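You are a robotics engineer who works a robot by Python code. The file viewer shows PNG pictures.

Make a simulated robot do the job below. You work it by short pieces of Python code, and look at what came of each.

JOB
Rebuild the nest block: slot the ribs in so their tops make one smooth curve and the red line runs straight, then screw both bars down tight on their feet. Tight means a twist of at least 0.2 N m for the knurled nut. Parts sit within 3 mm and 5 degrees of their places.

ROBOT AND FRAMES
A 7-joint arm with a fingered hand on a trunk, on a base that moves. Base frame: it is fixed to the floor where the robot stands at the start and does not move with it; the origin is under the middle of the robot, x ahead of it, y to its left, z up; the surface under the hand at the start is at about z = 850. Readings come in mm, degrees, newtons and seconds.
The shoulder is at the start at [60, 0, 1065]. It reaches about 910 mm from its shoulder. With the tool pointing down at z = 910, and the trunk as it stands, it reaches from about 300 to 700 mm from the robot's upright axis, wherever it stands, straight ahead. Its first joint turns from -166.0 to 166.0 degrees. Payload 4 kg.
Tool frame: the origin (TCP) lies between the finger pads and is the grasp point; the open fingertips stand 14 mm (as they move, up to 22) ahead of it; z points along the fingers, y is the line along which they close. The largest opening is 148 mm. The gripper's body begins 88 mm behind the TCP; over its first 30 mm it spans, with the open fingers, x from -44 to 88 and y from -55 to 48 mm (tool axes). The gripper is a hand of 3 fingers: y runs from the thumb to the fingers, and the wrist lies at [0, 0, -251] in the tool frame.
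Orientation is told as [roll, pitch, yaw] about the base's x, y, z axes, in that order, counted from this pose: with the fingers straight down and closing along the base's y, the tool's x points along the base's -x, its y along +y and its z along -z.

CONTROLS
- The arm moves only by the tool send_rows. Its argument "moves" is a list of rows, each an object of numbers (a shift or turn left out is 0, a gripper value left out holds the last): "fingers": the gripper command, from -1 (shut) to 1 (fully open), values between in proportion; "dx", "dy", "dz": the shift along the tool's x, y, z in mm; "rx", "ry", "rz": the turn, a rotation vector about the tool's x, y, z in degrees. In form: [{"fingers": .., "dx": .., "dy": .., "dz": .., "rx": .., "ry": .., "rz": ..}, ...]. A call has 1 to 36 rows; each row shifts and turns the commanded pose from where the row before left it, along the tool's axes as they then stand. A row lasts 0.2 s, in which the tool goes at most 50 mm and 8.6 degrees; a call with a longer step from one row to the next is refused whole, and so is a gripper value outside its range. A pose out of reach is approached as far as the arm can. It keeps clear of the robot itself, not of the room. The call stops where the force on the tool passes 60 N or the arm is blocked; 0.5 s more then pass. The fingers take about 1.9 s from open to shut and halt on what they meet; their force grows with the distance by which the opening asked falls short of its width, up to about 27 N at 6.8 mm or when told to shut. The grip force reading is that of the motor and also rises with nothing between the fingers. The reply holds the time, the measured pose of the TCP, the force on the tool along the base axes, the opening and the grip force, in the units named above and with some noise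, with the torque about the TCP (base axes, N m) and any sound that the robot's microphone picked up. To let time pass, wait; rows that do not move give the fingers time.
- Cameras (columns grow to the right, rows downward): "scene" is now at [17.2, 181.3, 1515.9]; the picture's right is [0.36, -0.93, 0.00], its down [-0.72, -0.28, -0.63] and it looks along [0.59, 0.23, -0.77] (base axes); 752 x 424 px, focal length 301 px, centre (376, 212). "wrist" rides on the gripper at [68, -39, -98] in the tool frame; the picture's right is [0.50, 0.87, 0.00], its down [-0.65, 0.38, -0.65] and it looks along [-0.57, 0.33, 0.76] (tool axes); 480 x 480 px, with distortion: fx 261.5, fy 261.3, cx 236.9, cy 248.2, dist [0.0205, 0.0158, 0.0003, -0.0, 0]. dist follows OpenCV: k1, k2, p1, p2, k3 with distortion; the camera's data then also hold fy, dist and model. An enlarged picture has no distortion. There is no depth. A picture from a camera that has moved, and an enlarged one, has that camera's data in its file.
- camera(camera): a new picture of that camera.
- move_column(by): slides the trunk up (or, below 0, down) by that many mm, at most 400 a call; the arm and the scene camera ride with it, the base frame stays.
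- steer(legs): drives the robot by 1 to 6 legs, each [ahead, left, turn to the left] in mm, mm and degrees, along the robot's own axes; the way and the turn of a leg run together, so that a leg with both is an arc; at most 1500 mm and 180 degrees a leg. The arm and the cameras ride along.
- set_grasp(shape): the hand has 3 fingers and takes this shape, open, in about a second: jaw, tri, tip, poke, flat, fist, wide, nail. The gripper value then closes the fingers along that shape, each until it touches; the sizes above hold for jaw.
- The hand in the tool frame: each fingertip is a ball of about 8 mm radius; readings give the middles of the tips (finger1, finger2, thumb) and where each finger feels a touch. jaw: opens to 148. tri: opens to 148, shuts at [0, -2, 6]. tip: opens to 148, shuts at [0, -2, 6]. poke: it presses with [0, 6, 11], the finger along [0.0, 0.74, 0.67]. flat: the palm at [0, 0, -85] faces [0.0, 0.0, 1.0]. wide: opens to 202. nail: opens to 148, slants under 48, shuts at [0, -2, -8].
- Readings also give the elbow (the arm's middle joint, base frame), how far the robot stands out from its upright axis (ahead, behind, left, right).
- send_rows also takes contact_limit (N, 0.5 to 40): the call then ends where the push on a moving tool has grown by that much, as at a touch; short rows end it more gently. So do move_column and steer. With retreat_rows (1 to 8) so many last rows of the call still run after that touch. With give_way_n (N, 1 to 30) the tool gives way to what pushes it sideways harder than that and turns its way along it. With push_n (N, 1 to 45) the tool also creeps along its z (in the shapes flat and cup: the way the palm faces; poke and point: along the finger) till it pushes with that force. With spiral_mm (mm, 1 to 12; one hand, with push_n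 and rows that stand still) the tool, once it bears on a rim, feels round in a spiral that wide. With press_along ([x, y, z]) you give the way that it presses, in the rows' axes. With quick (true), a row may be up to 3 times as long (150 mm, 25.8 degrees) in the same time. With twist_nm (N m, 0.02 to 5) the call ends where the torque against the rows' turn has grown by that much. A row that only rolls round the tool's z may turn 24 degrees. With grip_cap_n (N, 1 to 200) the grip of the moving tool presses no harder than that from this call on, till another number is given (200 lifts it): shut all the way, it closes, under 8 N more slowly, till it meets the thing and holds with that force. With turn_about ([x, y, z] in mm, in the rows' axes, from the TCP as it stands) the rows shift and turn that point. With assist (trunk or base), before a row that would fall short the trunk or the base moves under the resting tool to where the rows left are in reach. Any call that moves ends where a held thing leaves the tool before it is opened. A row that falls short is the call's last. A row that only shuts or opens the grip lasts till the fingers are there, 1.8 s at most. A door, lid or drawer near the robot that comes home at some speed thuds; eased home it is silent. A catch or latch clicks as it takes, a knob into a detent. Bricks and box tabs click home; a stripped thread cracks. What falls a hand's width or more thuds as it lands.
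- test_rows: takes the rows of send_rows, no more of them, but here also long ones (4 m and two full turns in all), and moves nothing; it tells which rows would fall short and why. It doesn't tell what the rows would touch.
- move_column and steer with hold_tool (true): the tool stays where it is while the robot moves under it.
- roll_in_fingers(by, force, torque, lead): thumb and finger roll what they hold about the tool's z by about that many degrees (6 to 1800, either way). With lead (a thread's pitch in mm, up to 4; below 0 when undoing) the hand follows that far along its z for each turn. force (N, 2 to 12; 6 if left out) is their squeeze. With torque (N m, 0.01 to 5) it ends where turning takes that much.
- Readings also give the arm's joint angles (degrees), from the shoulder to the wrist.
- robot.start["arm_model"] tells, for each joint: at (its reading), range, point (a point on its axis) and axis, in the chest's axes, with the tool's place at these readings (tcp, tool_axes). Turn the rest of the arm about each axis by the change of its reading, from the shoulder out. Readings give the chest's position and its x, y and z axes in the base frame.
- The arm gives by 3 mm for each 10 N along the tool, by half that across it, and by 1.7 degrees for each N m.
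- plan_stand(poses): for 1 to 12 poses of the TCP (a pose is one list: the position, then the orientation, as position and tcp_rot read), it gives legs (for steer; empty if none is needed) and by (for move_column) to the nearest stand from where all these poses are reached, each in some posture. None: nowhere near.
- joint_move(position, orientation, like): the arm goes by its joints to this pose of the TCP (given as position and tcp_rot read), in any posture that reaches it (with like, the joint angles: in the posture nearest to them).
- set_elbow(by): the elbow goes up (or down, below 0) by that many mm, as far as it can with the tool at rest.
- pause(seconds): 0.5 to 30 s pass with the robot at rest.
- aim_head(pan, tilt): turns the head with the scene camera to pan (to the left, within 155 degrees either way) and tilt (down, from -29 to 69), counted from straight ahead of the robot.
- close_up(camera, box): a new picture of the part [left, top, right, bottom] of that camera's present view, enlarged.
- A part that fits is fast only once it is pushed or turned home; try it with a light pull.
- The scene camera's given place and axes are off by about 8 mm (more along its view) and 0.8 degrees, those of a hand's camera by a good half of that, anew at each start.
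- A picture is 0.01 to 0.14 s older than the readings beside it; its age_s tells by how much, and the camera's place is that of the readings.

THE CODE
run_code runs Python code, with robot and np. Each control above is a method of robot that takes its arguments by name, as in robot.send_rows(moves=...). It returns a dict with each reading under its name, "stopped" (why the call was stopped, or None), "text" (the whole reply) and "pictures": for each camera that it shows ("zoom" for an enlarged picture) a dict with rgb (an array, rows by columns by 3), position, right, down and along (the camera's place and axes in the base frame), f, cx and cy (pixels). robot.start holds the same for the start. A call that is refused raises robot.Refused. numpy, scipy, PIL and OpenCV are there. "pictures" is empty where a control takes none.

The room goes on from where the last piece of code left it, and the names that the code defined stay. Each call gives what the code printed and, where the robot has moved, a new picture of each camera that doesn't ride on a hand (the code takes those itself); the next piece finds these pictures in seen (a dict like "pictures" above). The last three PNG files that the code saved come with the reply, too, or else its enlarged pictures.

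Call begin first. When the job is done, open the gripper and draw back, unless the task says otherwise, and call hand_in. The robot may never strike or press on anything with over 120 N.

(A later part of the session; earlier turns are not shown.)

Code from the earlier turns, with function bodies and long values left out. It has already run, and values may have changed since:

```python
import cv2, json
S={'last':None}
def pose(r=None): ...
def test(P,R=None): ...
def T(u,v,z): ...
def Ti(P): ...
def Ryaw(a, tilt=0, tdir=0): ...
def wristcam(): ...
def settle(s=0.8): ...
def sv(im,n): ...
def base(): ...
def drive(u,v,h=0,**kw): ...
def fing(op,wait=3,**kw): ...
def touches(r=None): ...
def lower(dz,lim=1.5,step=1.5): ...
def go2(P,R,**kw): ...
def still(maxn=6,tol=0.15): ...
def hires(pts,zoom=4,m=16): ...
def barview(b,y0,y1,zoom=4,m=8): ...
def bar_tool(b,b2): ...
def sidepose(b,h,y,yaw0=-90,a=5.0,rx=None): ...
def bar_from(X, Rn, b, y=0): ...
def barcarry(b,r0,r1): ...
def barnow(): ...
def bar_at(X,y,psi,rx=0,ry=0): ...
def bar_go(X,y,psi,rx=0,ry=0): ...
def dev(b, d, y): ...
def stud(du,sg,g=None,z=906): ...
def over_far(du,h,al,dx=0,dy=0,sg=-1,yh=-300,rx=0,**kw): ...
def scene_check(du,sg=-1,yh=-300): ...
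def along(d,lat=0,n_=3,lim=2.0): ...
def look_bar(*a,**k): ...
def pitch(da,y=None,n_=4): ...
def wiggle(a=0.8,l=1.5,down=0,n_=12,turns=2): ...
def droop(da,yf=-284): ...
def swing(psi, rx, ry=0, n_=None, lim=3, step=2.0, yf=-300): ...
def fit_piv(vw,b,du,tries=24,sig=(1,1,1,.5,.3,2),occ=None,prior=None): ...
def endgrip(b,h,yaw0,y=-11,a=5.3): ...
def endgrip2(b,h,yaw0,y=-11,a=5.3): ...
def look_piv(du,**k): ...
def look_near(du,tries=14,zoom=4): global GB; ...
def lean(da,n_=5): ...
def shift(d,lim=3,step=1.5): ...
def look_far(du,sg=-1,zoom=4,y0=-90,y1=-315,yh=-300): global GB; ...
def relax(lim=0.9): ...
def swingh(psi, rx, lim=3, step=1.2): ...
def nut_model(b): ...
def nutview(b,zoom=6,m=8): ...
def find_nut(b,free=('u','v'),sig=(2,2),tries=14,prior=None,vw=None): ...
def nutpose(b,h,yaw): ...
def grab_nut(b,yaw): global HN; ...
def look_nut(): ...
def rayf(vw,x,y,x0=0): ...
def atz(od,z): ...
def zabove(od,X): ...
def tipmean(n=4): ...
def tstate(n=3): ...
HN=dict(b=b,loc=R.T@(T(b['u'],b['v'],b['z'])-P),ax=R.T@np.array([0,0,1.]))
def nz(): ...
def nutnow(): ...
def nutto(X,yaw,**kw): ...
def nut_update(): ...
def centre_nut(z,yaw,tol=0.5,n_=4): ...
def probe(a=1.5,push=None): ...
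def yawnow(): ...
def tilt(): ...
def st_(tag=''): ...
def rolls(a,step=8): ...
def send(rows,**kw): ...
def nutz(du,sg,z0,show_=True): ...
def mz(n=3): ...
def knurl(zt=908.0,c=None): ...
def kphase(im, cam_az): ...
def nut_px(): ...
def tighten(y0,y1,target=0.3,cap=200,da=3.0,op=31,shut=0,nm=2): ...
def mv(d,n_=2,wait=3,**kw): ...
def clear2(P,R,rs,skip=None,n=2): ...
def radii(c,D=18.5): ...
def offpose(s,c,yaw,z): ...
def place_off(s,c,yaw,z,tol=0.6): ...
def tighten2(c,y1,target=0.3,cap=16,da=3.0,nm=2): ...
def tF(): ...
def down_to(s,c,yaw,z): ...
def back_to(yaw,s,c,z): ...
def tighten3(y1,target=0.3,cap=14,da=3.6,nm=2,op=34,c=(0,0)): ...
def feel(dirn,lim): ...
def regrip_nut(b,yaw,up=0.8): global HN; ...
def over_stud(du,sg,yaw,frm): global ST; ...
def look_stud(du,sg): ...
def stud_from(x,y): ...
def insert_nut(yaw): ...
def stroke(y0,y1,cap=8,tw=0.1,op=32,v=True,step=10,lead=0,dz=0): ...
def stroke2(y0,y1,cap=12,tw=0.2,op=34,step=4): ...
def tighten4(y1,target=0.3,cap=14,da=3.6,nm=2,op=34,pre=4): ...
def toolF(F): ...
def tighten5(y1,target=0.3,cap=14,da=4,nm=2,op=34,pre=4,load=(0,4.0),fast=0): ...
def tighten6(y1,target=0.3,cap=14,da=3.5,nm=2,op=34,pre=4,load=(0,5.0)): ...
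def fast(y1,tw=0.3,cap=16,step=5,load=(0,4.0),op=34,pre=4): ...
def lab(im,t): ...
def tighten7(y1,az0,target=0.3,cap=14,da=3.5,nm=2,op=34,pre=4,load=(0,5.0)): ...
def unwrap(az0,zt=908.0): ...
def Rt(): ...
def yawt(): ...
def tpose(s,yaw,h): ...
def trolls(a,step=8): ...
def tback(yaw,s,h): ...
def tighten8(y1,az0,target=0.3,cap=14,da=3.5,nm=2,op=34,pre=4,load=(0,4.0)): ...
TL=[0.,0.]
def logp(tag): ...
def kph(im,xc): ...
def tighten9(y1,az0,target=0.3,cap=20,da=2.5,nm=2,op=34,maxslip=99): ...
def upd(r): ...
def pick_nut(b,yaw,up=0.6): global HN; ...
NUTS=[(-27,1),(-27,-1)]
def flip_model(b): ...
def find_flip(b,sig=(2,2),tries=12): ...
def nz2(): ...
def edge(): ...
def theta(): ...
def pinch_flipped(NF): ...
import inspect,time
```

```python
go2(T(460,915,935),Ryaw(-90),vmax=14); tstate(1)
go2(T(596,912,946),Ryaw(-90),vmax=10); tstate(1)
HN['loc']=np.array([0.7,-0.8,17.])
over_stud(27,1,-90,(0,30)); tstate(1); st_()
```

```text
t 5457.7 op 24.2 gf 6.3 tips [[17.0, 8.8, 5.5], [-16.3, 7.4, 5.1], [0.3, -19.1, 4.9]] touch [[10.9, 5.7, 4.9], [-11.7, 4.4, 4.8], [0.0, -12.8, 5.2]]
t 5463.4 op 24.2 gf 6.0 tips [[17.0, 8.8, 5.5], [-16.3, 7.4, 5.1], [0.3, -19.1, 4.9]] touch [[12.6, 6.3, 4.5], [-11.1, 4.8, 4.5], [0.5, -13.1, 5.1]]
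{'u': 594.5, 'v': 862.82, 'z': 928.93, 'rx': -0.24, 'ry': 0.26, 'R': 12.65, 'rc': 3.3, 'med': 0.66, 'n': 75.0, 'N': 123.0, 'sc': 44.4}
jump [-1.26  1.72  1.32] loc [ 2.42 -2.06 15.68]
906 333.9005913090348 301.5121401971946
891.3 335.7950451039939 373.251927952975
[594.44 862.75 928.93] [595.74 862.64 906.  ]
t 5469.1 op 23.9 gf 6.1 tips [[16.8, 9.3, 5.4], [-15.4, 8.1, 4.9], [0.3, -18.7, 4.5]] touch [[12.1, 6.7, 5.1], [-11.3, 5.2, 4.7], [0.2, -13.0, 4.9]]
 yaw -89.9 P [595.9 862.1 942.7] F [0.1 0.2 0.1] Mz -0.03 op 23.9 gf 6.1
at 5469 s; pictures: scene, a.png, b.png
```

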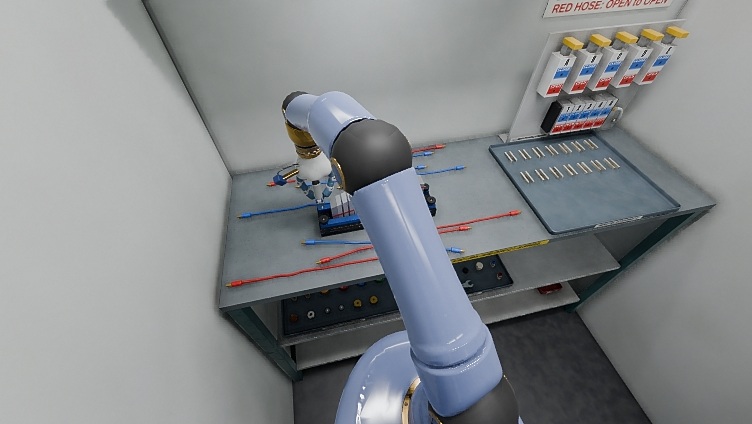

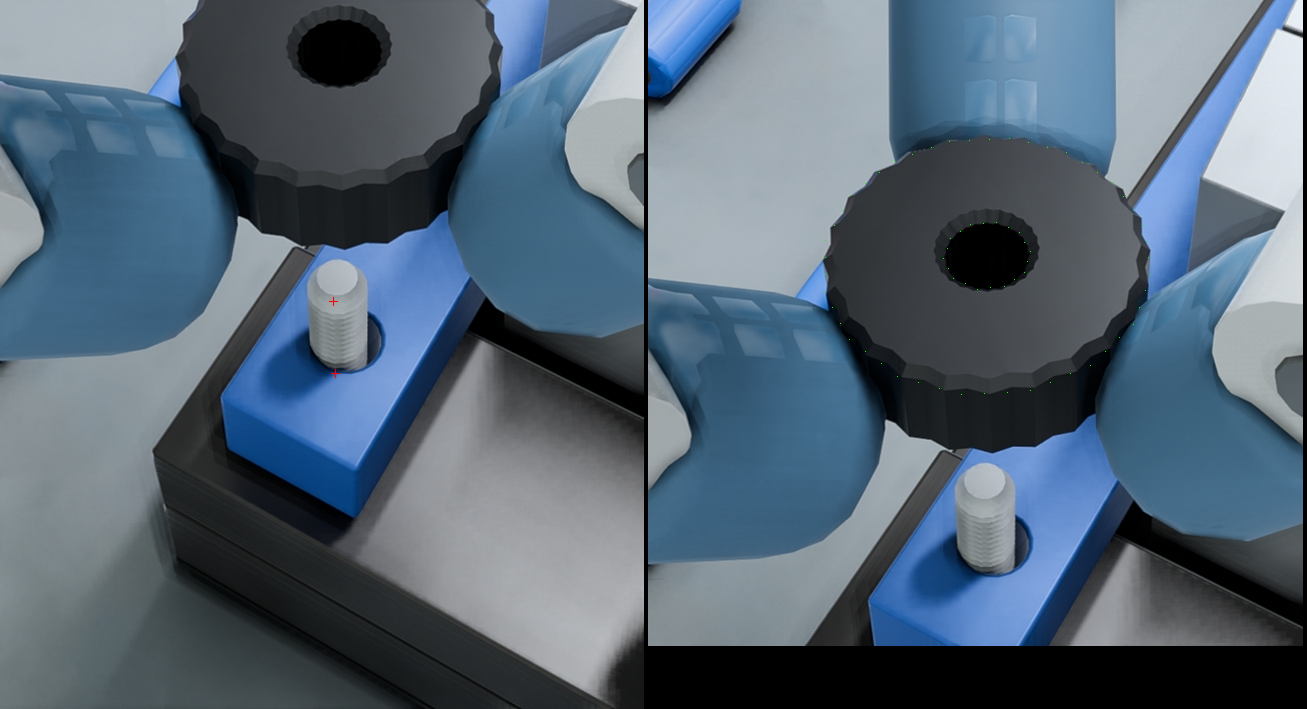

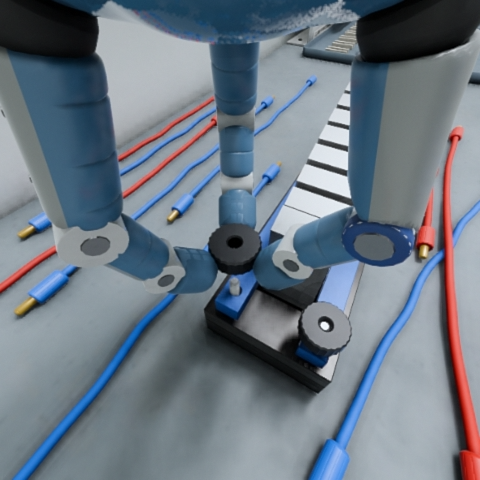

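```python
ST=stud_from(337.5,277.5); print(ST, atz(rayf(S['sv'],339,350),891.3))
HN['loc']=np.array([0.7,-0.8,17.])
nutto([ST[0],ST[1],915],-90,vmax=4); still(); print(nutnow()[1]-ST); sv(nz(),'a'); st_(); print(touches())
```

```text
[596.8  860.19 906.  ] [596.82 860.19 891.3 ]
[ 0.68 -0.44 10.24]
 yaw -89.7 P [598.2 859.  933.2] F [ 0.2  0.  -0.3] Mz 0.04 op 25.0 gf 6.2 
[[604.0, 869.8, 927.7], [602.5, 847.9, 928.2], [585.6, 859.3, 928.5]]
at 5472 s; pictures: scene, a.png
```

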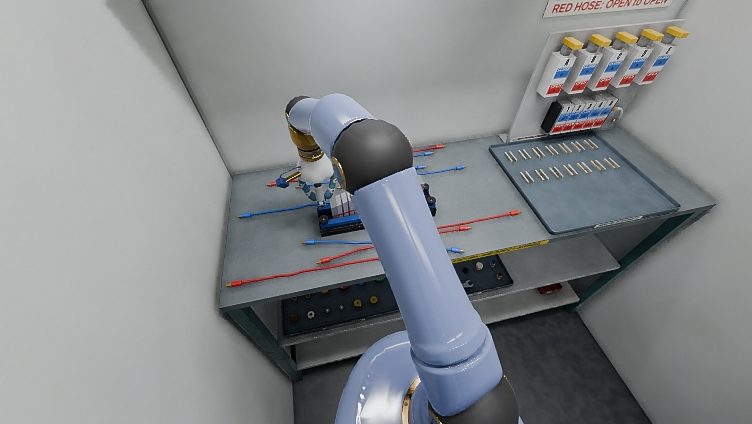

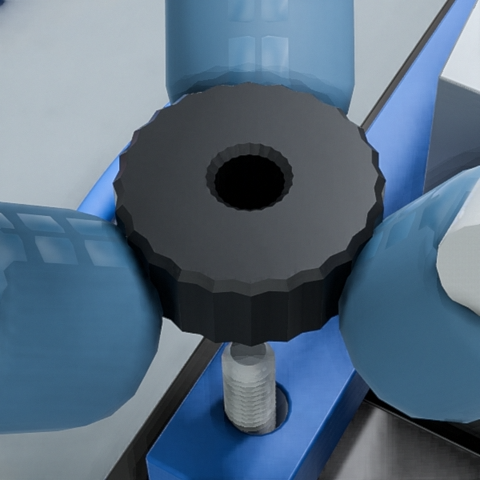

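```python
insert_nut(-90); sv(nz(),'a'); st_(); print(touches())
```

```text
nut-stud [-0.65  0.05  2.57]
lowered 3.3 stop stopped in row 7: the force on the tool changed by as much as was asked; the commanded pose now lies on the row's line, as far along as the tool got F [-0.3  -0.05  0.67]
nut-stud [-1.  -0.5 -0.1]
lowered -0.2 stop stopped in row 3: the force on the tool changed by as much as was asked; the commanded pose now lies on the row's line, as far along as the tool got F [-0.11  0.11  1.67]
nut-stud [-1.4 -0.5 -0.4]
lowered 1.1 stop stopped in row 3: the force on the tool changed by as much as was asked; the commanded pose now lies on the row's line, as far along as the tool got F [-0.24  0.15  1.  ]
nut-stud [-0.8 -0.  -0. ]
lowered 0.9 stop stopped in row 3: the force on the tool changed by as much as was asked; the commanded pose now lies on the row's line, as far along as the tool got F [-0.13 -0.04  1.31]
nut-stud [-3.7  0.9 -0.2]
lowered -0.7 stop stopped in row 2: the force on the tool changed by as much as was asked; the commanded pose now lies on the row's line, as far along as the tool got F [ 0.04 -0.    1.63]
nut-stud [-2.5 -0.3 -2.1]
lowered 1.0 stop stopped in row 3: the force on the tool changed by as much as was asked; the commanded pose now lies on the row's line, as far along as the tool got F [ 0.16 -0.19  1.72]
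nut-stud [-3.3  2.2  0.4]
lowered 2.3 stop stopped in row 3: the force on the tool changed by as much as was asked; the commanded pose now lies on the row's line, as far along as the tool got F [-0.02 -0.09  1.16]
nut-stud [-4.1  0.2 -0.2]
lowered -0.4 stop stopped in row 3: the force on the tool changed by as much as was asked; the commanded pose now lies on the row's line, as far along as the tool got F [0.2  0.09 1.22]
nut-stud [-3.3  0.8 -1.8]
t 5513.2 op 25.0 gf 5.9 tips [[17.7, 9.9, 5.5], [-16.6, 7.5, 4.6], [0.0, -18.0, 5.1]] touch [[12.5, 6.2, 5.3], [-10.9, 5.0, 5.3], [0.0, -12.9, 4.8]]
F [ 0.31 -0.12  0.9 ] M [-0.03 -0.   -0.02] gf 5.9 op 25.0 z 921.8
 yaw -89.8 P [594.8 862.5 921.8] F [ 0.3 -0.1  0.9] Mz -0.02 op 25.0 gf 5.9 
[[600.5, 874.7, 917.5], [600.0, 852.3, 917.0], [582.5, 862.7, 917.0]]
at 5514 s; pictures: scene, a.png
```

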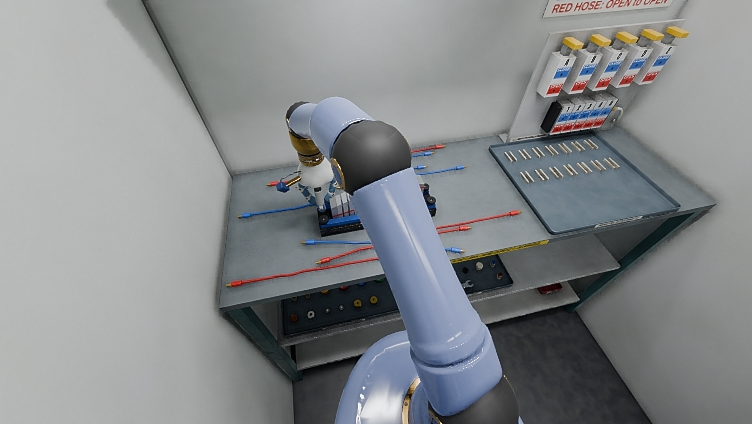

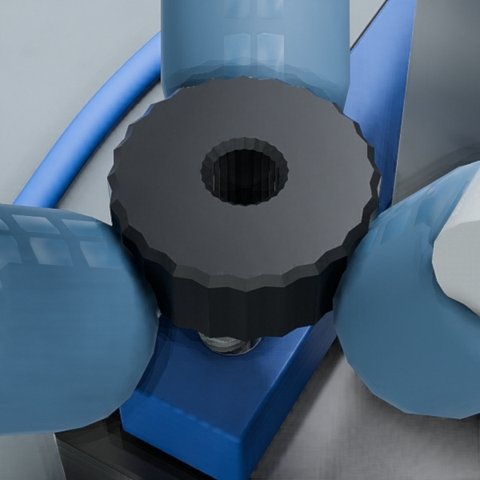

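```python
shift([0,0,2.0],lim=3); still()
def pair():
    P,R=pose(); X=Ti(P)
    vw=hires([T(X[0]+a_,X[1]+b_,z_) for a_ in (-16,16) for b_ in (-16,16) for z_ in (885,X[2]+2)],zoom=6,m=4); S['sv']=vw
    return vw
vw=pair(); im=vw['rgb'][::-1,::-1].copy(); print(im.shape); sv(cv2.resize(im,None,fx=1.5,fy=1.5,interpolation=cv2.INTER_CUBIC),'a'); st_()
```

```text
(725, 611, 3)
 yaw -89.8 P [594.5 860.8 923.8] F [-0.1  0.1 -0.3] Mz 0.0 op 25.0 gf 5.7 
at 5516 s; pictures: scene, a.png
```

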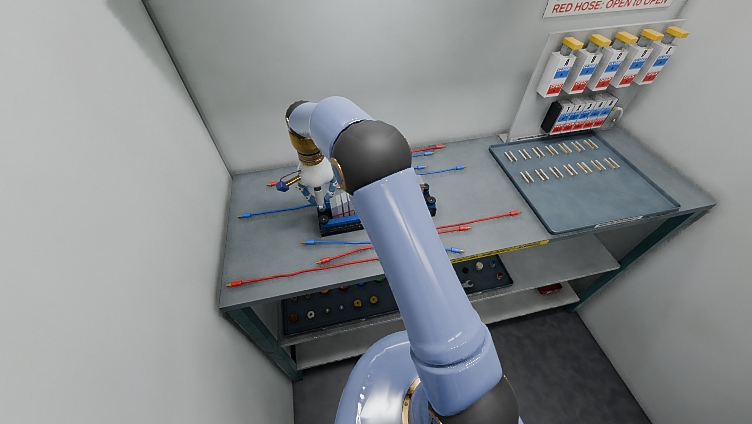

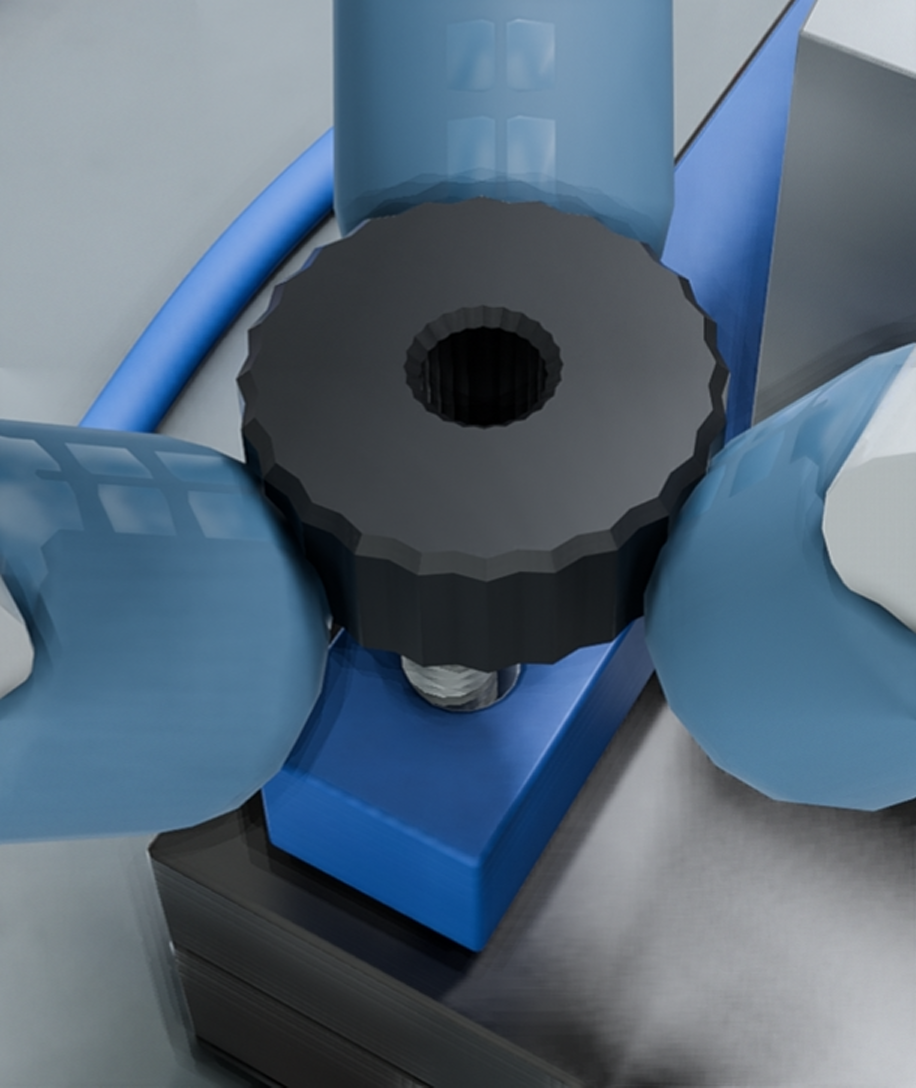

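```python
zt=pose()[0][2]-0.4
n_=atz(rayf(vw,322,244),zt); s_=atz(rayf(vw,299.5,449),891.3); print(n_,s_,s_-n_, nutnow()[1], ST)
for z_ in (zt-1,zt+1): print(atz(rayf(vw,322,244),z_))
```

```text
[593.67 861.24 923.38] [596.38 861.76 891.3 ] [  2.71   0.52 -32.09] [593.68 861.56 906.79] [596.8  860.19 906.  ]
[594.09 860.56 922.38]
[593.24 861.92 924.38]
at 5516 s; pictures: none, as the robot has not moved
```

```python
shift([2.6,0.3,0],lim=3); still(); vw=pair(); im=vw['rgb'][::-1,::-1].copy(); sv(cv2.resize(im,None,fx=1.5,fy=1.5,interpolation=cv2.INTER_CUBIC),'a'); st_(); print(nutnow()[1])
```

```text
yaw -89.9 P [597.6 861.9 923.6] F [ 0.2  0.2 -0.2] Mz -0.02 op 25.1 gf 6.2 
[596.66 862.68 906.62]
at 5518 s; pictures: scene, a.png
```

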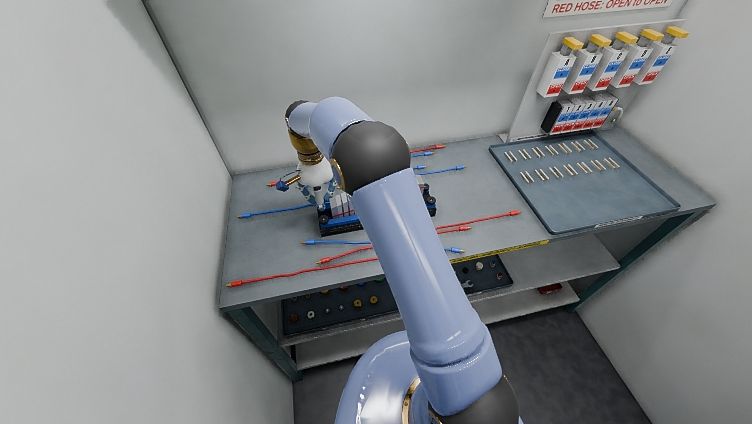

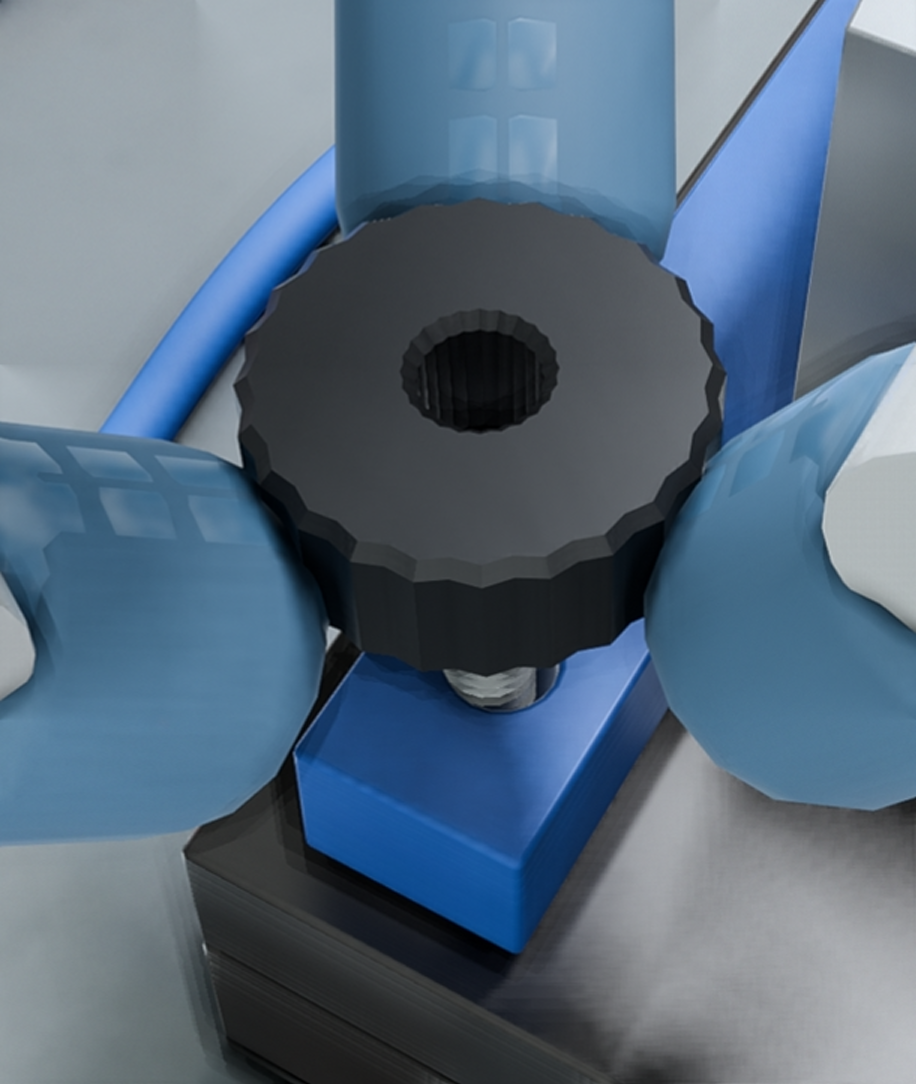

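```python
zt=pose()[0][2]-0.4
n_=atz(rayf(vw,480/1.5,370/1.5),zt); s_=atz(rayf(vw,489/1.5,674/1.5),891.3); e=s_-n_; print(n_,s_,e)
e[2]=0
if np.linalg.norm(e)>0.5: shift(e,lim=3); still()
print(nutnow()[1]); st=lower(11,lim=1.5,step=0.8); still(); print(nutnow()[1]); sv(nz(),'a'); st_()
```

```text
[596.66 862.67 923.22] [597.05 861.78 891.3 ] [  0.39  -0.89 -31.92]
[597.25 861.35 906.54]
lowered 3.1 stop stopped in row 6: the force on the tool changed by as much as was asked; the commanded pose now lies on the row's line, as far along as the tool got F [-0.18  0.15  1.08]
[596.11 860.6  904.14]
 yaw -89.9 P [597.  859.9 921.1] F [-0.4  0.5  0.4] Mz -0.02 op 22.4 gf 5.8
at 5523 s; pictures: scene, a.png
```

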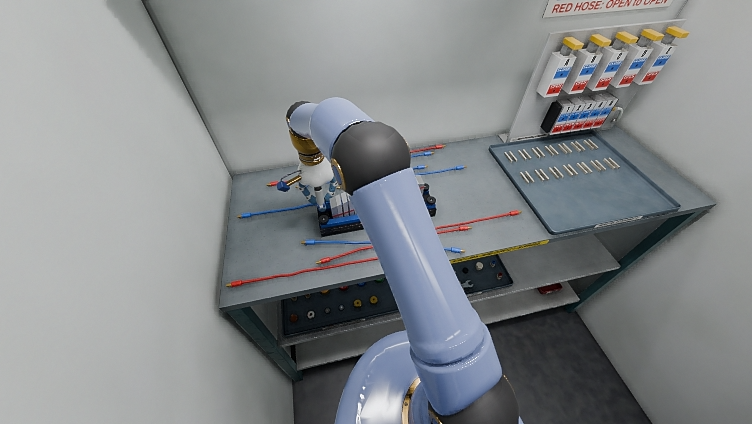

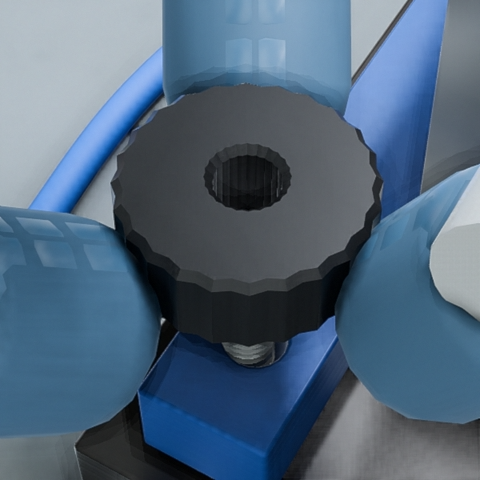

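```python
for i in range(3):
    z=nutnow()[1][2]
    if z<897: break
    st=lower(max(0.8,z-894.5),lim=1.8,step=0.8); still(); print(nutnow()[1], Ti(S['last']['mean force']))
sv(nz(),'a'); st_(); tstate(1)
```

```text
lowered 8.3 stop stopped in row 13: the force on the tool changed by as much as was asked; the commanded pose now lies on the row's line, as far along as the tool got F [-0.24 -0.04 -0.78]
[595.08 861.83 895.78] [ 0.11 -0.24 -0.75]
 yaw -89.8 P [596.  861.1 912.8] F [ 0.1 -0.2 -0.7] Mz 0.0 op 22.4 gf 6.4 
t 5527.8 op 22.4 gf 6.5 tips [[17.7, 9.9, 5.5], [-16.0, 7.9, 4.5], [0.9, -17.8, 5.7]] touch [[11.7, 5.8, 4.5], [-10.7, 4.7, 5.3], [0.5, -12.1, 5.8]]
at 5528 s; pictures: scene, a.png
```

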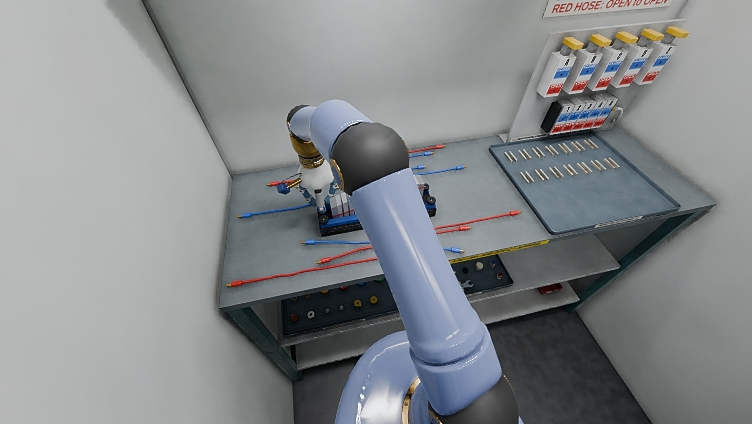

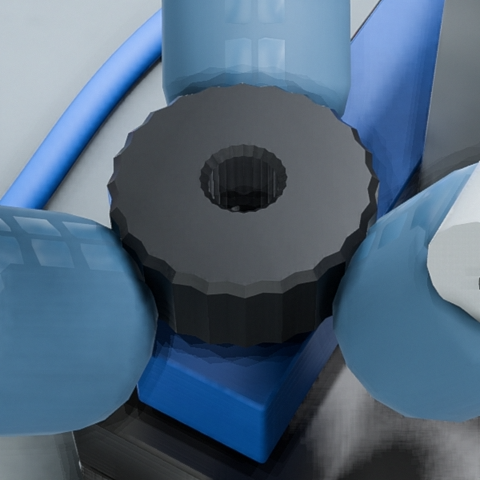

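```python
st=lower(2.0,lim=2.0,step=0.7); still(); st_(); print(nutnow()[1])
for y in (-76,-83,-90,-97,-104,-110,-115): print(y,clear2(T(596.5,861.3,910),Ryaw(y),(22.5,22.5,22.5),skip=(27,1),n=3))
r=send(rolls(-12,4)+[{}],twist_nm=0.1); st_('back'); r=send(rolls(32,4)+[{}],twist_nm=0.1); st_('fwd'); tstate(1); print(touches()); sv(nz(),'a')
```

```text
lowered 0.2 stop stopped in row 3: the force on the tool changed by as much as was asked; the commanded pose now lies on the row's line, as far along as the tool got F [-0.2   0.34  1.29]
 yaw -89.8 P [596.  860.9 912.2] F [0.3 0.3 0.8] Mz -0.02 op 22.9 gf 6.3 
[595.14 861.67 895.25]
-76 [(0.7, 'endL', 21), (2.4, 'nut-27,1', 22), (4.9, 'bar27', 12)]
-83 [(0.8, 'nut-27,1', 22), (3.5, 'bar27', 12), (6.5, 'endL', 21)]
-90 [(0.1, 'nut-27,1', 22), (2.4, 'bar27', 12), (12.1, 'endL', 21)]
-97 [(0.6, 'nut-27,1', 22), (1.8, 'bar27', 12), (10.1, 'endL', 12)]
-104 [(1.7, 'bar27', 12), (2.0, 'nut-27,1', 22), (7.2, 'endL', 12)]
-110 [(1.7, 'bar27', 12), (4.0, 'nut-27,1', 22), (4.6, 'endL', 12)]
-115 [(1.0, 'b4', 10), (1.7, 'bar27', 12), (2.4, 'endL', 12)]
back yaw -77.8 P [597.7 859.9 912.3] F [1.1 2.8 1.2] Mz -0.08 op 23.7 gf 5.7 
fwd yaw -109.8 P [598.3 859.7 912.5] F [-2.9  1.  -0.3] Mz 0.03 op 23.7 gf 5.9 
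t 5533.7 op 24.4 gf 6.0 tips [[17.1, 9.0, 4.7], [-16.5, 8.0, 4.6], [0.4, -18.1, 5.3]] touch [[12.2, 5.6, 4.8], [-10.5, 4.9, 5.1], [-0.7, -13.0, 4.8]]
[[607.7, 869.3, 907.6], [599.4, 848.2, 907.3], [585.8, 863.4, 907.7]]
at 5534 s; pictures: scene, a.png
```

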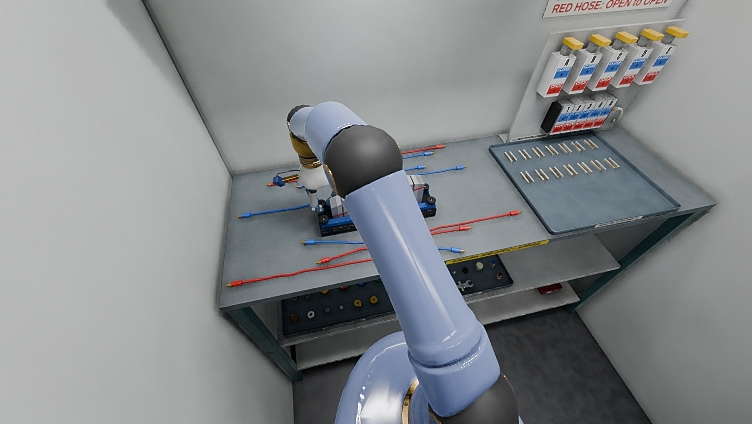

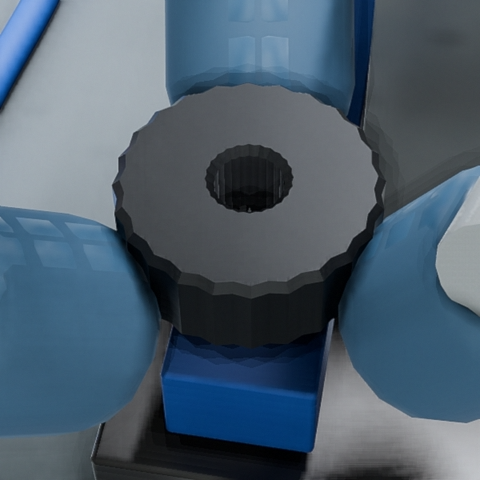

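```python
fing(31,3); still(); st_('open'); print(touches()); z0=nutz(27,1,895.2)
P=Ti(pose()[0]); e=np.array([596.8,860.6,912.3])-P; print(e)
if np.hypot(e[0],e[1])>0.8: shift([e[0],e[1],0],lim=3); still(); st_()
for i in range(3): q=stroke(-78,-110,lead=0.0,op=31,tw=0.08,cap=8)
sv(nz(),'a')
```

```text
open yaw -109.8 P [597.2 859.9 912.1] F [ 0.  -0.3 -0.1] Mz -0.03 op 31.2 gf 0.0 
[None, None, None]
nut fit [595.2 862.8 912.7] n 56 on the stud axis: bottom z 895.77 side 0.51
[-0.36  0.69  0.2 ]
gf 5.3 Fc [-0.5  0.5  0.1] -0.01 Fe [-0.9  0.1  0.1] Mz 0.0 yaw -110 P [598.3 861.3 911.2]  
gf 6.2 Fc [0.1 0.3 0. ] -0.01 Fe [-0.4 -0.7  0.8] Mz 0.01 yaw -110 P [597.7 863.2 911.7]  
gf 6.3 Fc [0.1 0.4 0.2] 0.0 Fe [-0.8  0.1 -1. ] Mz 0.05 yaw -110 P [597.2 861.9 911. ]
at 5550 s; pictures: scene, a.png
```

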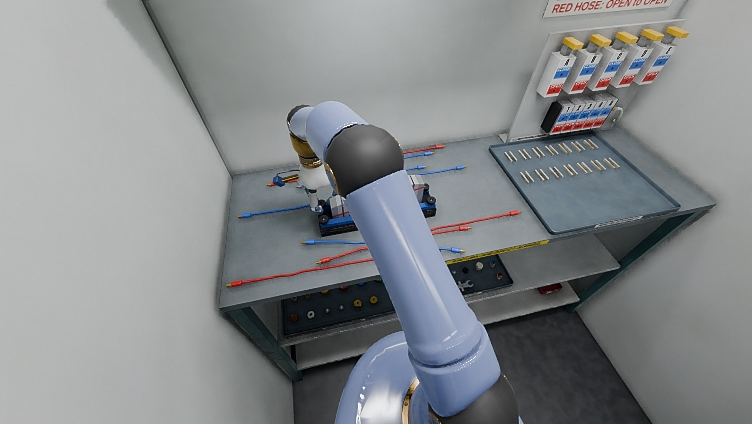

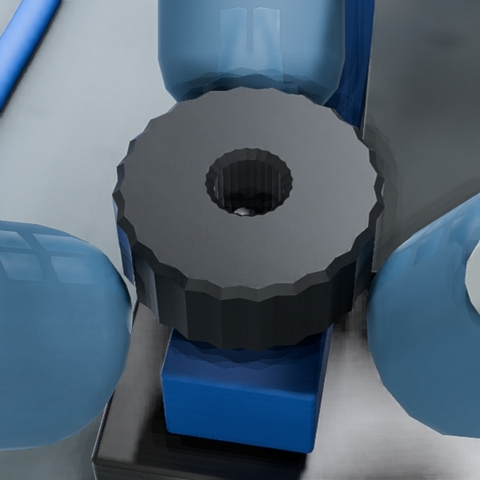

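```python
t0=time.time()
for i in range(25):
    q=stroke(-77,-110,lead=0.04,op=31,tw=0.08,cap=8)
    if q['stop']: break
z1=nutz(27,1,893.5); sv(nz(),'a'); print(time.time()-t0)
```

```text
gf 5.9 Fc [0.5 0.2 0.3] 0.03 Fe [-0.8  0.   0.6] Mz 0.01 yaw -110 P [597.2 861.7 912.6]  
gf 5.5 Fc [-0.2  0.4  0.1] -0.02 Fe [-0.4  0.8 -0.2] Mz 0.02 yaw -110 P [598.2 861.1 912.2]  
gf 5.9 Fc [ 0.   0.1 -0.1] -0.01 Fe [-0.8 -0.9 -0.7] Mz 0.07 yaw -110 P [598.3 861.  912.1]  
gf 5.5 Fc [-0.4  0.6  0.4] -0.01 Fe [-0.5 -0.5 -0.2] Mz 0.02 yaw -110 P [597.1 860.  912.6]  
gf 5.3 Fc [-0.5  0.2  0.2] -0.03 Fe [-1.9 -0.1 -0.4] Mz 0.06 yaw -110 P [597.5 861.4 911.8]  
gf 5.6 Fc [-0.8  0.8  0.3] -0.04 Fe [-1.9  0.9  0.4] Mz 0.03 yaw -110 P [596.6 862.2 911.5]  
gf 5.3 Fc [-0.4  0.  -0. ] -0.02 Fe [-0.8  0.3  0.3] Mz 0.05 yaw -110 P [597.3 861.  911.2]  
gf 5.5 Fc [-0.4  0.3  0.2] -0.05 Fe [-1.3  0.  -0.4] Mz 0.05 yaw -110 P [597.2 861.  911. ]  
gf 6.0 Fc [0.1 0.7 0.3] 0.01 Fe [-1.6 -0.5 -0.2] Mz 0.04 yaw -110 P [597.5 860.9 911.1]  
gf 8.1 Fc [-0.6  0.3  0.2] -0.01 Fe [-1.2 -0.4  0.2] Mz 0.0 yaw -110 P [596.  861.6 911.4]  
gf 5.9 Fc [-0.7  0.5  0.1] 0.0 Fe [-1.7  0.6  1.6] Mz -0.01 yaw -110 P [596.4 861.8 912.6]  
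gf 5.7 Fc [0.4 0.2 0. ] -0.03 Fe [0.2 0.4 0.7] Mz 0.05 yaw -110 P [597.9 862.5 912.4]  
gf 5.6 Fc [-0.1  0.9  0.3] -0.01 Fe [-1.1  1.   0.2] Mz 0.04 yaw -110 P [597.  862.1 911.7]  
gf 5.8 Fc [-0.6  0.   0.1] -0.02 Fe [-1.3 -1.9  1.1] Mz 0.02 yaw -110 P [597.1 861.5 912.7]  
gf 5.9 Fc [-0.4  0.1 -0.2] 0.0 Fe [-1.2 -0.8  0.1] Mz -0.01 yaw -110 P [597.1 861.6 912.7]  
gf 5.0 Fc [0.1 0.4 0. ] 0.02 Fe [-0.7  0.7 -0.7] Mz 0.06 yaw -110 P [597.3 860.9 911.6]  
gf 5.8 Fc [-0.4  0.4  0.1] 0.01 Fe [-0.6 -0.  -0.1] Mz 0.02 yaw -110 P [597.3 860.9 911.5]  
gf 7.5 Fc [-0.1  0.   0.3] -0.01 Fe [-1.7 -0.8  0.3] Mz 0.02 yaw -110 P [596.9 861.1 912.3]  
gf 5.9 Fc [-0.4  0.3  0.2] 0.01 Fe [-1.8  0.3  0.9] Mz 0.04 yaw -110 P [597.8 861.8 912.5]  
gf 7.4 Fc [-0.5 -0.   0.2] -0.04 Fe [-3.1  0.9  0.4] Mz 0.05 yaw -110 P [597.4 861.3 911.6]  
gf 5.6 Fc [-0.1 -0.   0.2] -0.01 Fe [-1.4 -0.7  0.2] Mz 0.06 yaw -110 P [597.3 861.5 911.4]  
gf 5.9 Fc [-0.8  0.8  0.4] -0.02 Fe [-2.1  1.2  0.2] Mz 0.05 yaw -110 P [596.9 861.8 912.3]  
gf 5.4 Fc [-0.2  0.7  0.2] -0.02 Fe [-1.4 -0.2 -0.5] Mz -0.01 yaw -110 P [597.4 861.9 912.1]  
gf 5.4 Fc [-0.4  0.3  0.2] -0.01 Fe [-0.9 -0.7  0.1] Mz 0.01 yaw -110 P [597.5 861.5 912. ]  
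gf 5.6 Fc [-0.5 -0.   0.3] -0.03 Fe [-0.9 -1.2  0.3] Mz 0.0 yaw -110 P [597.7 861.2 912.6]  
nut fit [595.8 863.  911.5] n 62 on the stud axis: bottom z 894.37 side 0.13
288.923202753067
at 5668 s; pictures: scene, a.png
```

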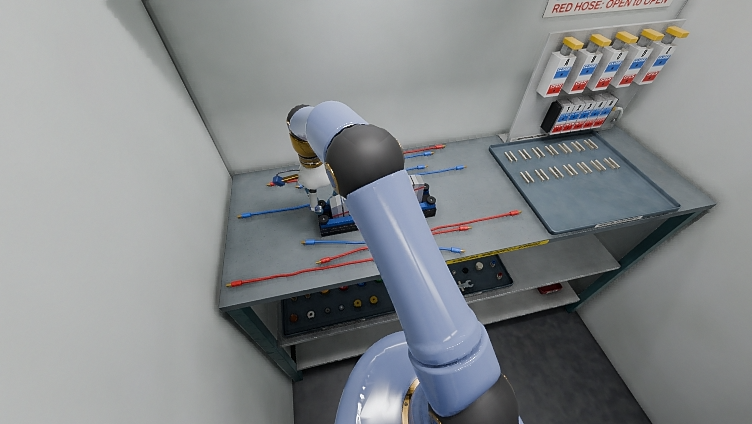

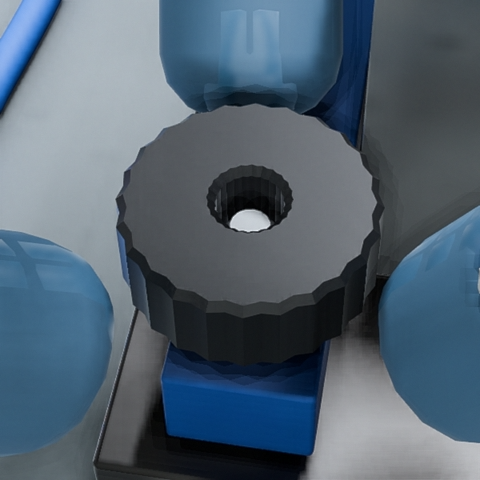

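```python
shift([-0.5,0,-1.8],lim=3); still(); st_()
for i in range(28):
    q=stroke(-77,-110,lead=0.0,op=31,tw=0.08,cap=8)
    if q['stop']: break
z1=nutz(27,1,892); sv(nz(),'a')
```

```text
yaw -109.9 P [596.5 860.6 911.4] F [-0.3 -0.1 -0.4] Mz 0.02 op 31.3 gf 0.0 
gf 5.8 Fc [-0.2  0.3  0.2] 0.03 Fe [-1.1  0.5  0.2] Mz 0.05 yaw -110 P [597.4 862.3 909.7]  
gf 5.1 Fc [ 0.5 -0.1  0.4] -0.01 Fe [-0.5  0.   0.7] Mz 0.02 yaw -110 P [597.2 862.1 909.8]  
gf 8.3 Fc [0.2 0.4 0.2] -0.04 Fe [-0.7  0.2 -0.6] Mz 0.02 yaw -110 P [597.5 861.8 909.7]  
gf 5.5 Fc [-0.1  0.6 -0. ] 0.02 Fe [-0.5 -1.3  0.3] Mz 0.0 yaw -110 P [596.5 860.9 910. ]  
gf 5.9 Fc [0.4 0.3 0.3] -0.04 Fe [-1.  -1.1  0.4] Mz 0.08 yaw -110 P [596.1 861.5 910.3]  
gf 6.6 Fc [-0.3  0.1 -0. ] -0.01 Fe [-1.2 -0.6  0.4] Mz 0.04 yaw -110 P [596.6 860.8 909.8]  
gf 5.6 Fc [0.2 0.4 0.5] 0.02 Fe [-2.  -0.5 -0.7] Mz 0.04 yaw -110 P [597.  861.9 911.1]  
gf 5.7 Fc [-0.2 -0.2  0.2] 0.02 Fe [-0.9 -0.9  0.6] Mz 0.04 yaw -110 P [596.7 861.5 911.7]  
gf 5.4 Fc [-0.1  1.   0.5] -0.01 Fe [-0.5  1.3  0.5] Mz 0.05 yaw -110 P [595.8 862.6 912. ]  
gf 5.3 Fc [0.1 0.4 0.4] -0.02 Fe [-0.6 -0.8  0.4] Mz 0.07 yaw -110 P [596.8 862.  910.7]  
gf 6.2 Fc [0.4 0.8 0.5] 0.0 Fe [-1.5  0.9  0.4] Mz 0.08 yaw -110 P [598.2 860.6 909.8]  
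gf 6.3 Fc [-0.2 -0.4  0.4] 0.03 Fe [-1.7 -0.9 -1.2] Mz 0.07 yaw -110 P [596.6 861.5 910.7]  
gf 5.9 Fc [-0.3  0.2  0.4] 0.03 Fe [-0.   0.2  0.4] Mz 0.06 yaw -110 P [596.5 861.3 909.5]  
gf 5.3 Fc [-0.8  0.7  0.3] 0.03 Fe [-2.3 -0.3  0.1] Mz 0.06 yaw -110 P [597.1 862.2 909.4]  
gf 6.9 Fc [-0.7  0.1  0.4] 0.0 Fe [-1.3  0.   0.3] Mz 0.07 yaw -110 P [594.7 862.2 909.3]  
gf 5.9 Fc [-0.   0.4  0.1] 0.01 Fe [-1.1  0.2  0.3] Mz 0.06 yaw -110 P [597.2 861.9 910.7]  
gf 5.6 Fc [0.5 0.6 0.4] 0.0 Fe [-0.6  0.4  0.1] Mz 0.08 yaw -110 P [597.4 862.2 910.9]  ('stopped in row 5: ', [[607.6, 871.0, 904.5], [598.2, 849.7, 905.1], [585.3, 867.6, 904.6]])
nut fit [596.2 862.6 908.6] n 62 on the stud axis: bottom z 892.16 side 0.48
at 5755 s; pictures: scene, a.png
```

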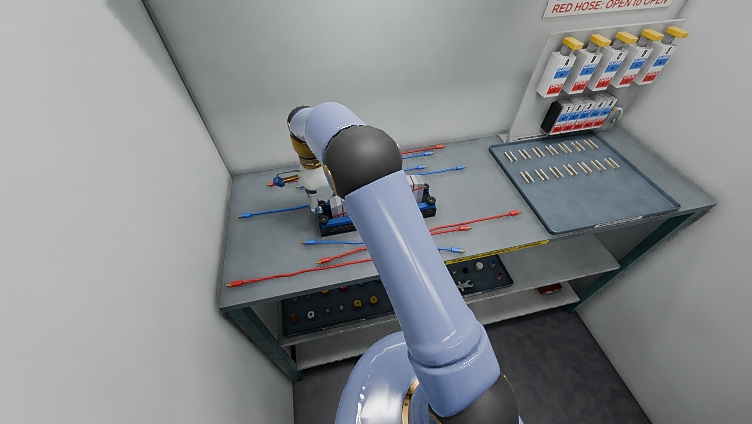

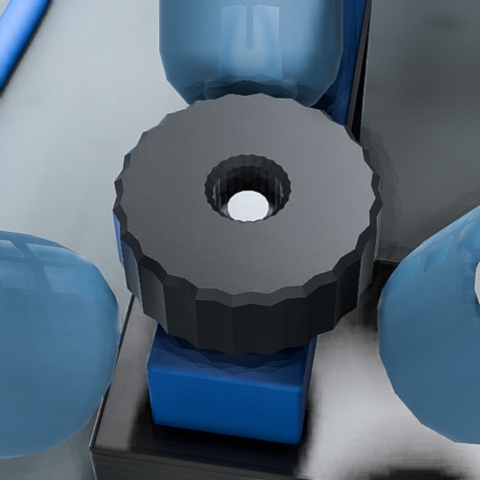

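```python
print(TL)
sBL=np.array([596.6,861.6]); tback(-78,sBL,903.7); ok,Ms=tighten9(-110,116,target=0.3,cap=16,maxslip=13,da=3,op=31); sv(S['im'],'a'); sv(nz(),'b')
```

```text
[0.0, 0.0]
at [-1.6  0.2 -1.7] yaw -78.0 [None, None, None]
free: Mz -0.035 [-0.1 -0.1  0.2] [None, None, None]
shut: M 0.130 [1.3 1.4 0.1] gf 16.5 [[14.5, 9.1, 6.3], [-15.5, 10.5, 5.7], [0.6, -16.7, 5.2]] nut 0.1
yaw -80.2 M 0.237 nut 1.0 slip 1.2 Ft [1.9 2.9 0. ] gf 16.7 [[15.0, 8.3, 5.3], [-14.6, 11.7, 5.9], [0.6, -16.7, 5.2]] 
yaw -83.3 M 0.293 nut 5.7 slip -0.4 Ft [3.8 1.  0. ] gf 16.3 [[15.0, 8.3, 5.3], [-15.6, 10.1, 5.6], [0.6, -16.7, 5.7]] 
yaw -86.0 M 0.330 nut 9.1 slip -1.1 Ft [ 4.6  3.7 -0.2] gf 16.4 [[15.0, 8.3, 5.3], [-14.9, 12.6, 5.5], [-0.7, -16.9, 4.8]] 
hold M 0.297 [[602.9, 873.7, 902.3], [605.9, 849.2, 896.5], [585.4, 861.5, 903.3]]
nut turned 9.8
at 5775 s; pictures: scene, a.png, b.png
```

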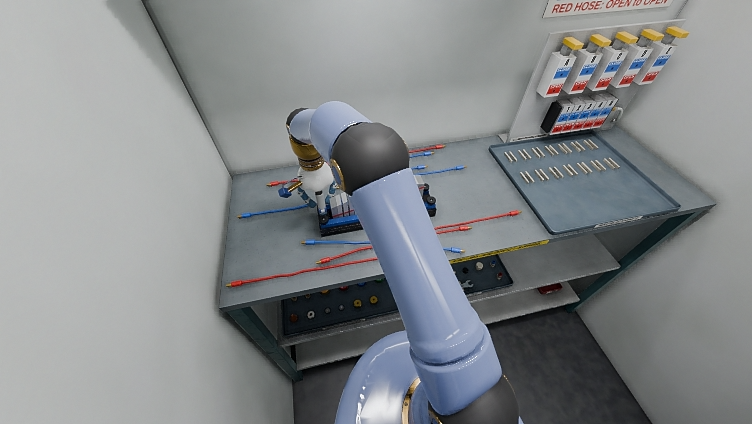

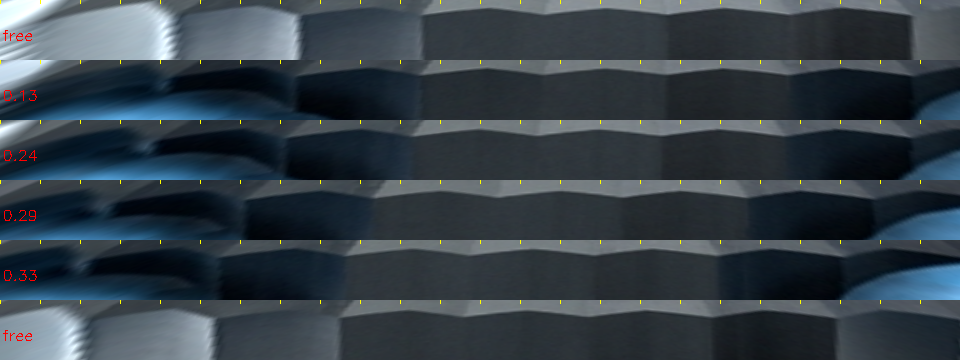

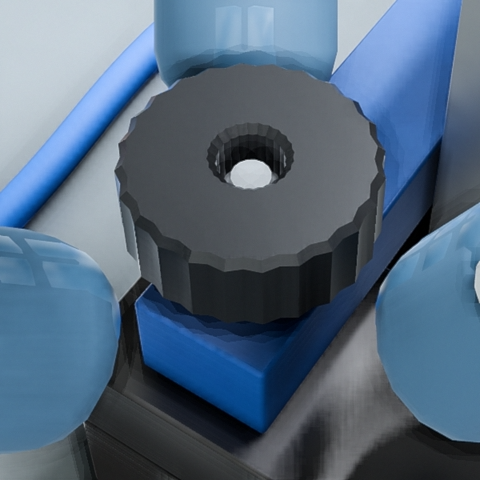

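```python
shift([1.0,0,1.8],lim=3); still(); tback(-82,sBL,904.3); st_(); ok,Ms=tighten9(-110,116,target=0.3,cap=18,maxslip=13,da=3,op=31); sv(S['im'],'a'); sv(nz(),'b'); st_()
```

```text
at [-0.4 -0.8 -0.5] yaw -82.0 [None, None, None]
 yaw -82.0 P [596.2 860.8 909.8] F [0.4 0.3 0.3] Mz 0.01 op 30.9 gf 0.1 
free: Mz 0.005 [-0.1  0.  -0.1] [None, None, None]
shut: M -0.005 [-0.2 -1.1 -0.2] gf 18.5 [[16.5, 9.6, 5.7], [-14.9, 8.8, 5.2], [-0.2, -17.0, 5.1]] nut 0.0
yaw -84.5 M 0.067 nut -0.1 slip 2.6 Ft [-1.1 -0.8 -0.1] gf 18.0 [[15.8, 8.7, 5.5], [-14.9, 8.8, 5.2], [-0.2, -17.0, 5.1]] 
yaw -87.7 M 0.087 nut 3.3 slip 2.4 Ft [-1.  -0.9  0.1] gf 17.8 [[16.4, 9.0, 3.9], [-14.9, 8.8, 5.2], [-0.2, -17.0, 5.1]] 
yaw -90.6 M 0.103 nut 6.9 slip 1.7 Ft [-0.6 -0.7  0.1] gf 18.0 [[14.9, 9.3, 5.8], [-15.0, 8.7, 5.2], [-0.2, -17.0, 5.1]] 
yaw -93.6 M 0.090 nut 10.0 slip 1.6 Ft [-0.4 -0.9 -0.3] gf 18.0 [[14.9, 9.3, 5.8], [-15.0, 8.7, 5.2], [-0.2, -17.0, 5.1]] 
yaw -96.6 M 0.103 nut 11.7 slip 2.9 Ft [-0.7 -1.1 -0.2] gf 18.1 [[16.3, 8.3, 4.8], [-14.8, 8.8, 5.2], [-0.2, -17.0, 5.1]] 
yaw -99.5 M 0.110 nut 15.0 slip 2.5 Ft [-0.8 -1.  -0.2] gf 17.7 [[15.5, 8.6, 4.8], [-15.1, 7.8, 5.1], [-0.2, -17.0, 5.1]] 
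yaw -102.9 M 0.107 nut 19.1 slip 1.8 Ft [ 0.  -0.6 -0.2] gf 17.6 [[15.5, 8.6, 4.8], [-15.1, 7.8, 5.1], [-0.2, -17.0, 5.1]] 
yaw -105.6 M 0.100 nut 21.4 slip 2.2 Ft [-0.2 -0.7 -0.2] gf 17.8 [[15.5, 8.6, 4.8], [-15.1, 7.8, 5.1], [-0.2, -17.0, 5.1]] 
yaw -108.6 M 0.090 nut 24.0 slip 2.6 Ft [ 0.3 -1.5 -0.1] gf 17.8 [[16.0, 9.2, 4.6], [-15.1, 7.8, 5.1], [-0.2, -17.0, 5.1]] 
hold M 0.105 [[606.2, 871.9, 904.7], [598.1, 850.1, 904.5], [584.7, 866.6, 904.0]]
nut turned 25.1
 yaw -108.6 P [596.7 862.1 910.6] F [-0.5  0.1 -0.5] Mz 0.02 op 29.7 gf 0.1
at 5806 s; pictures: scene, a.png, b.png
```

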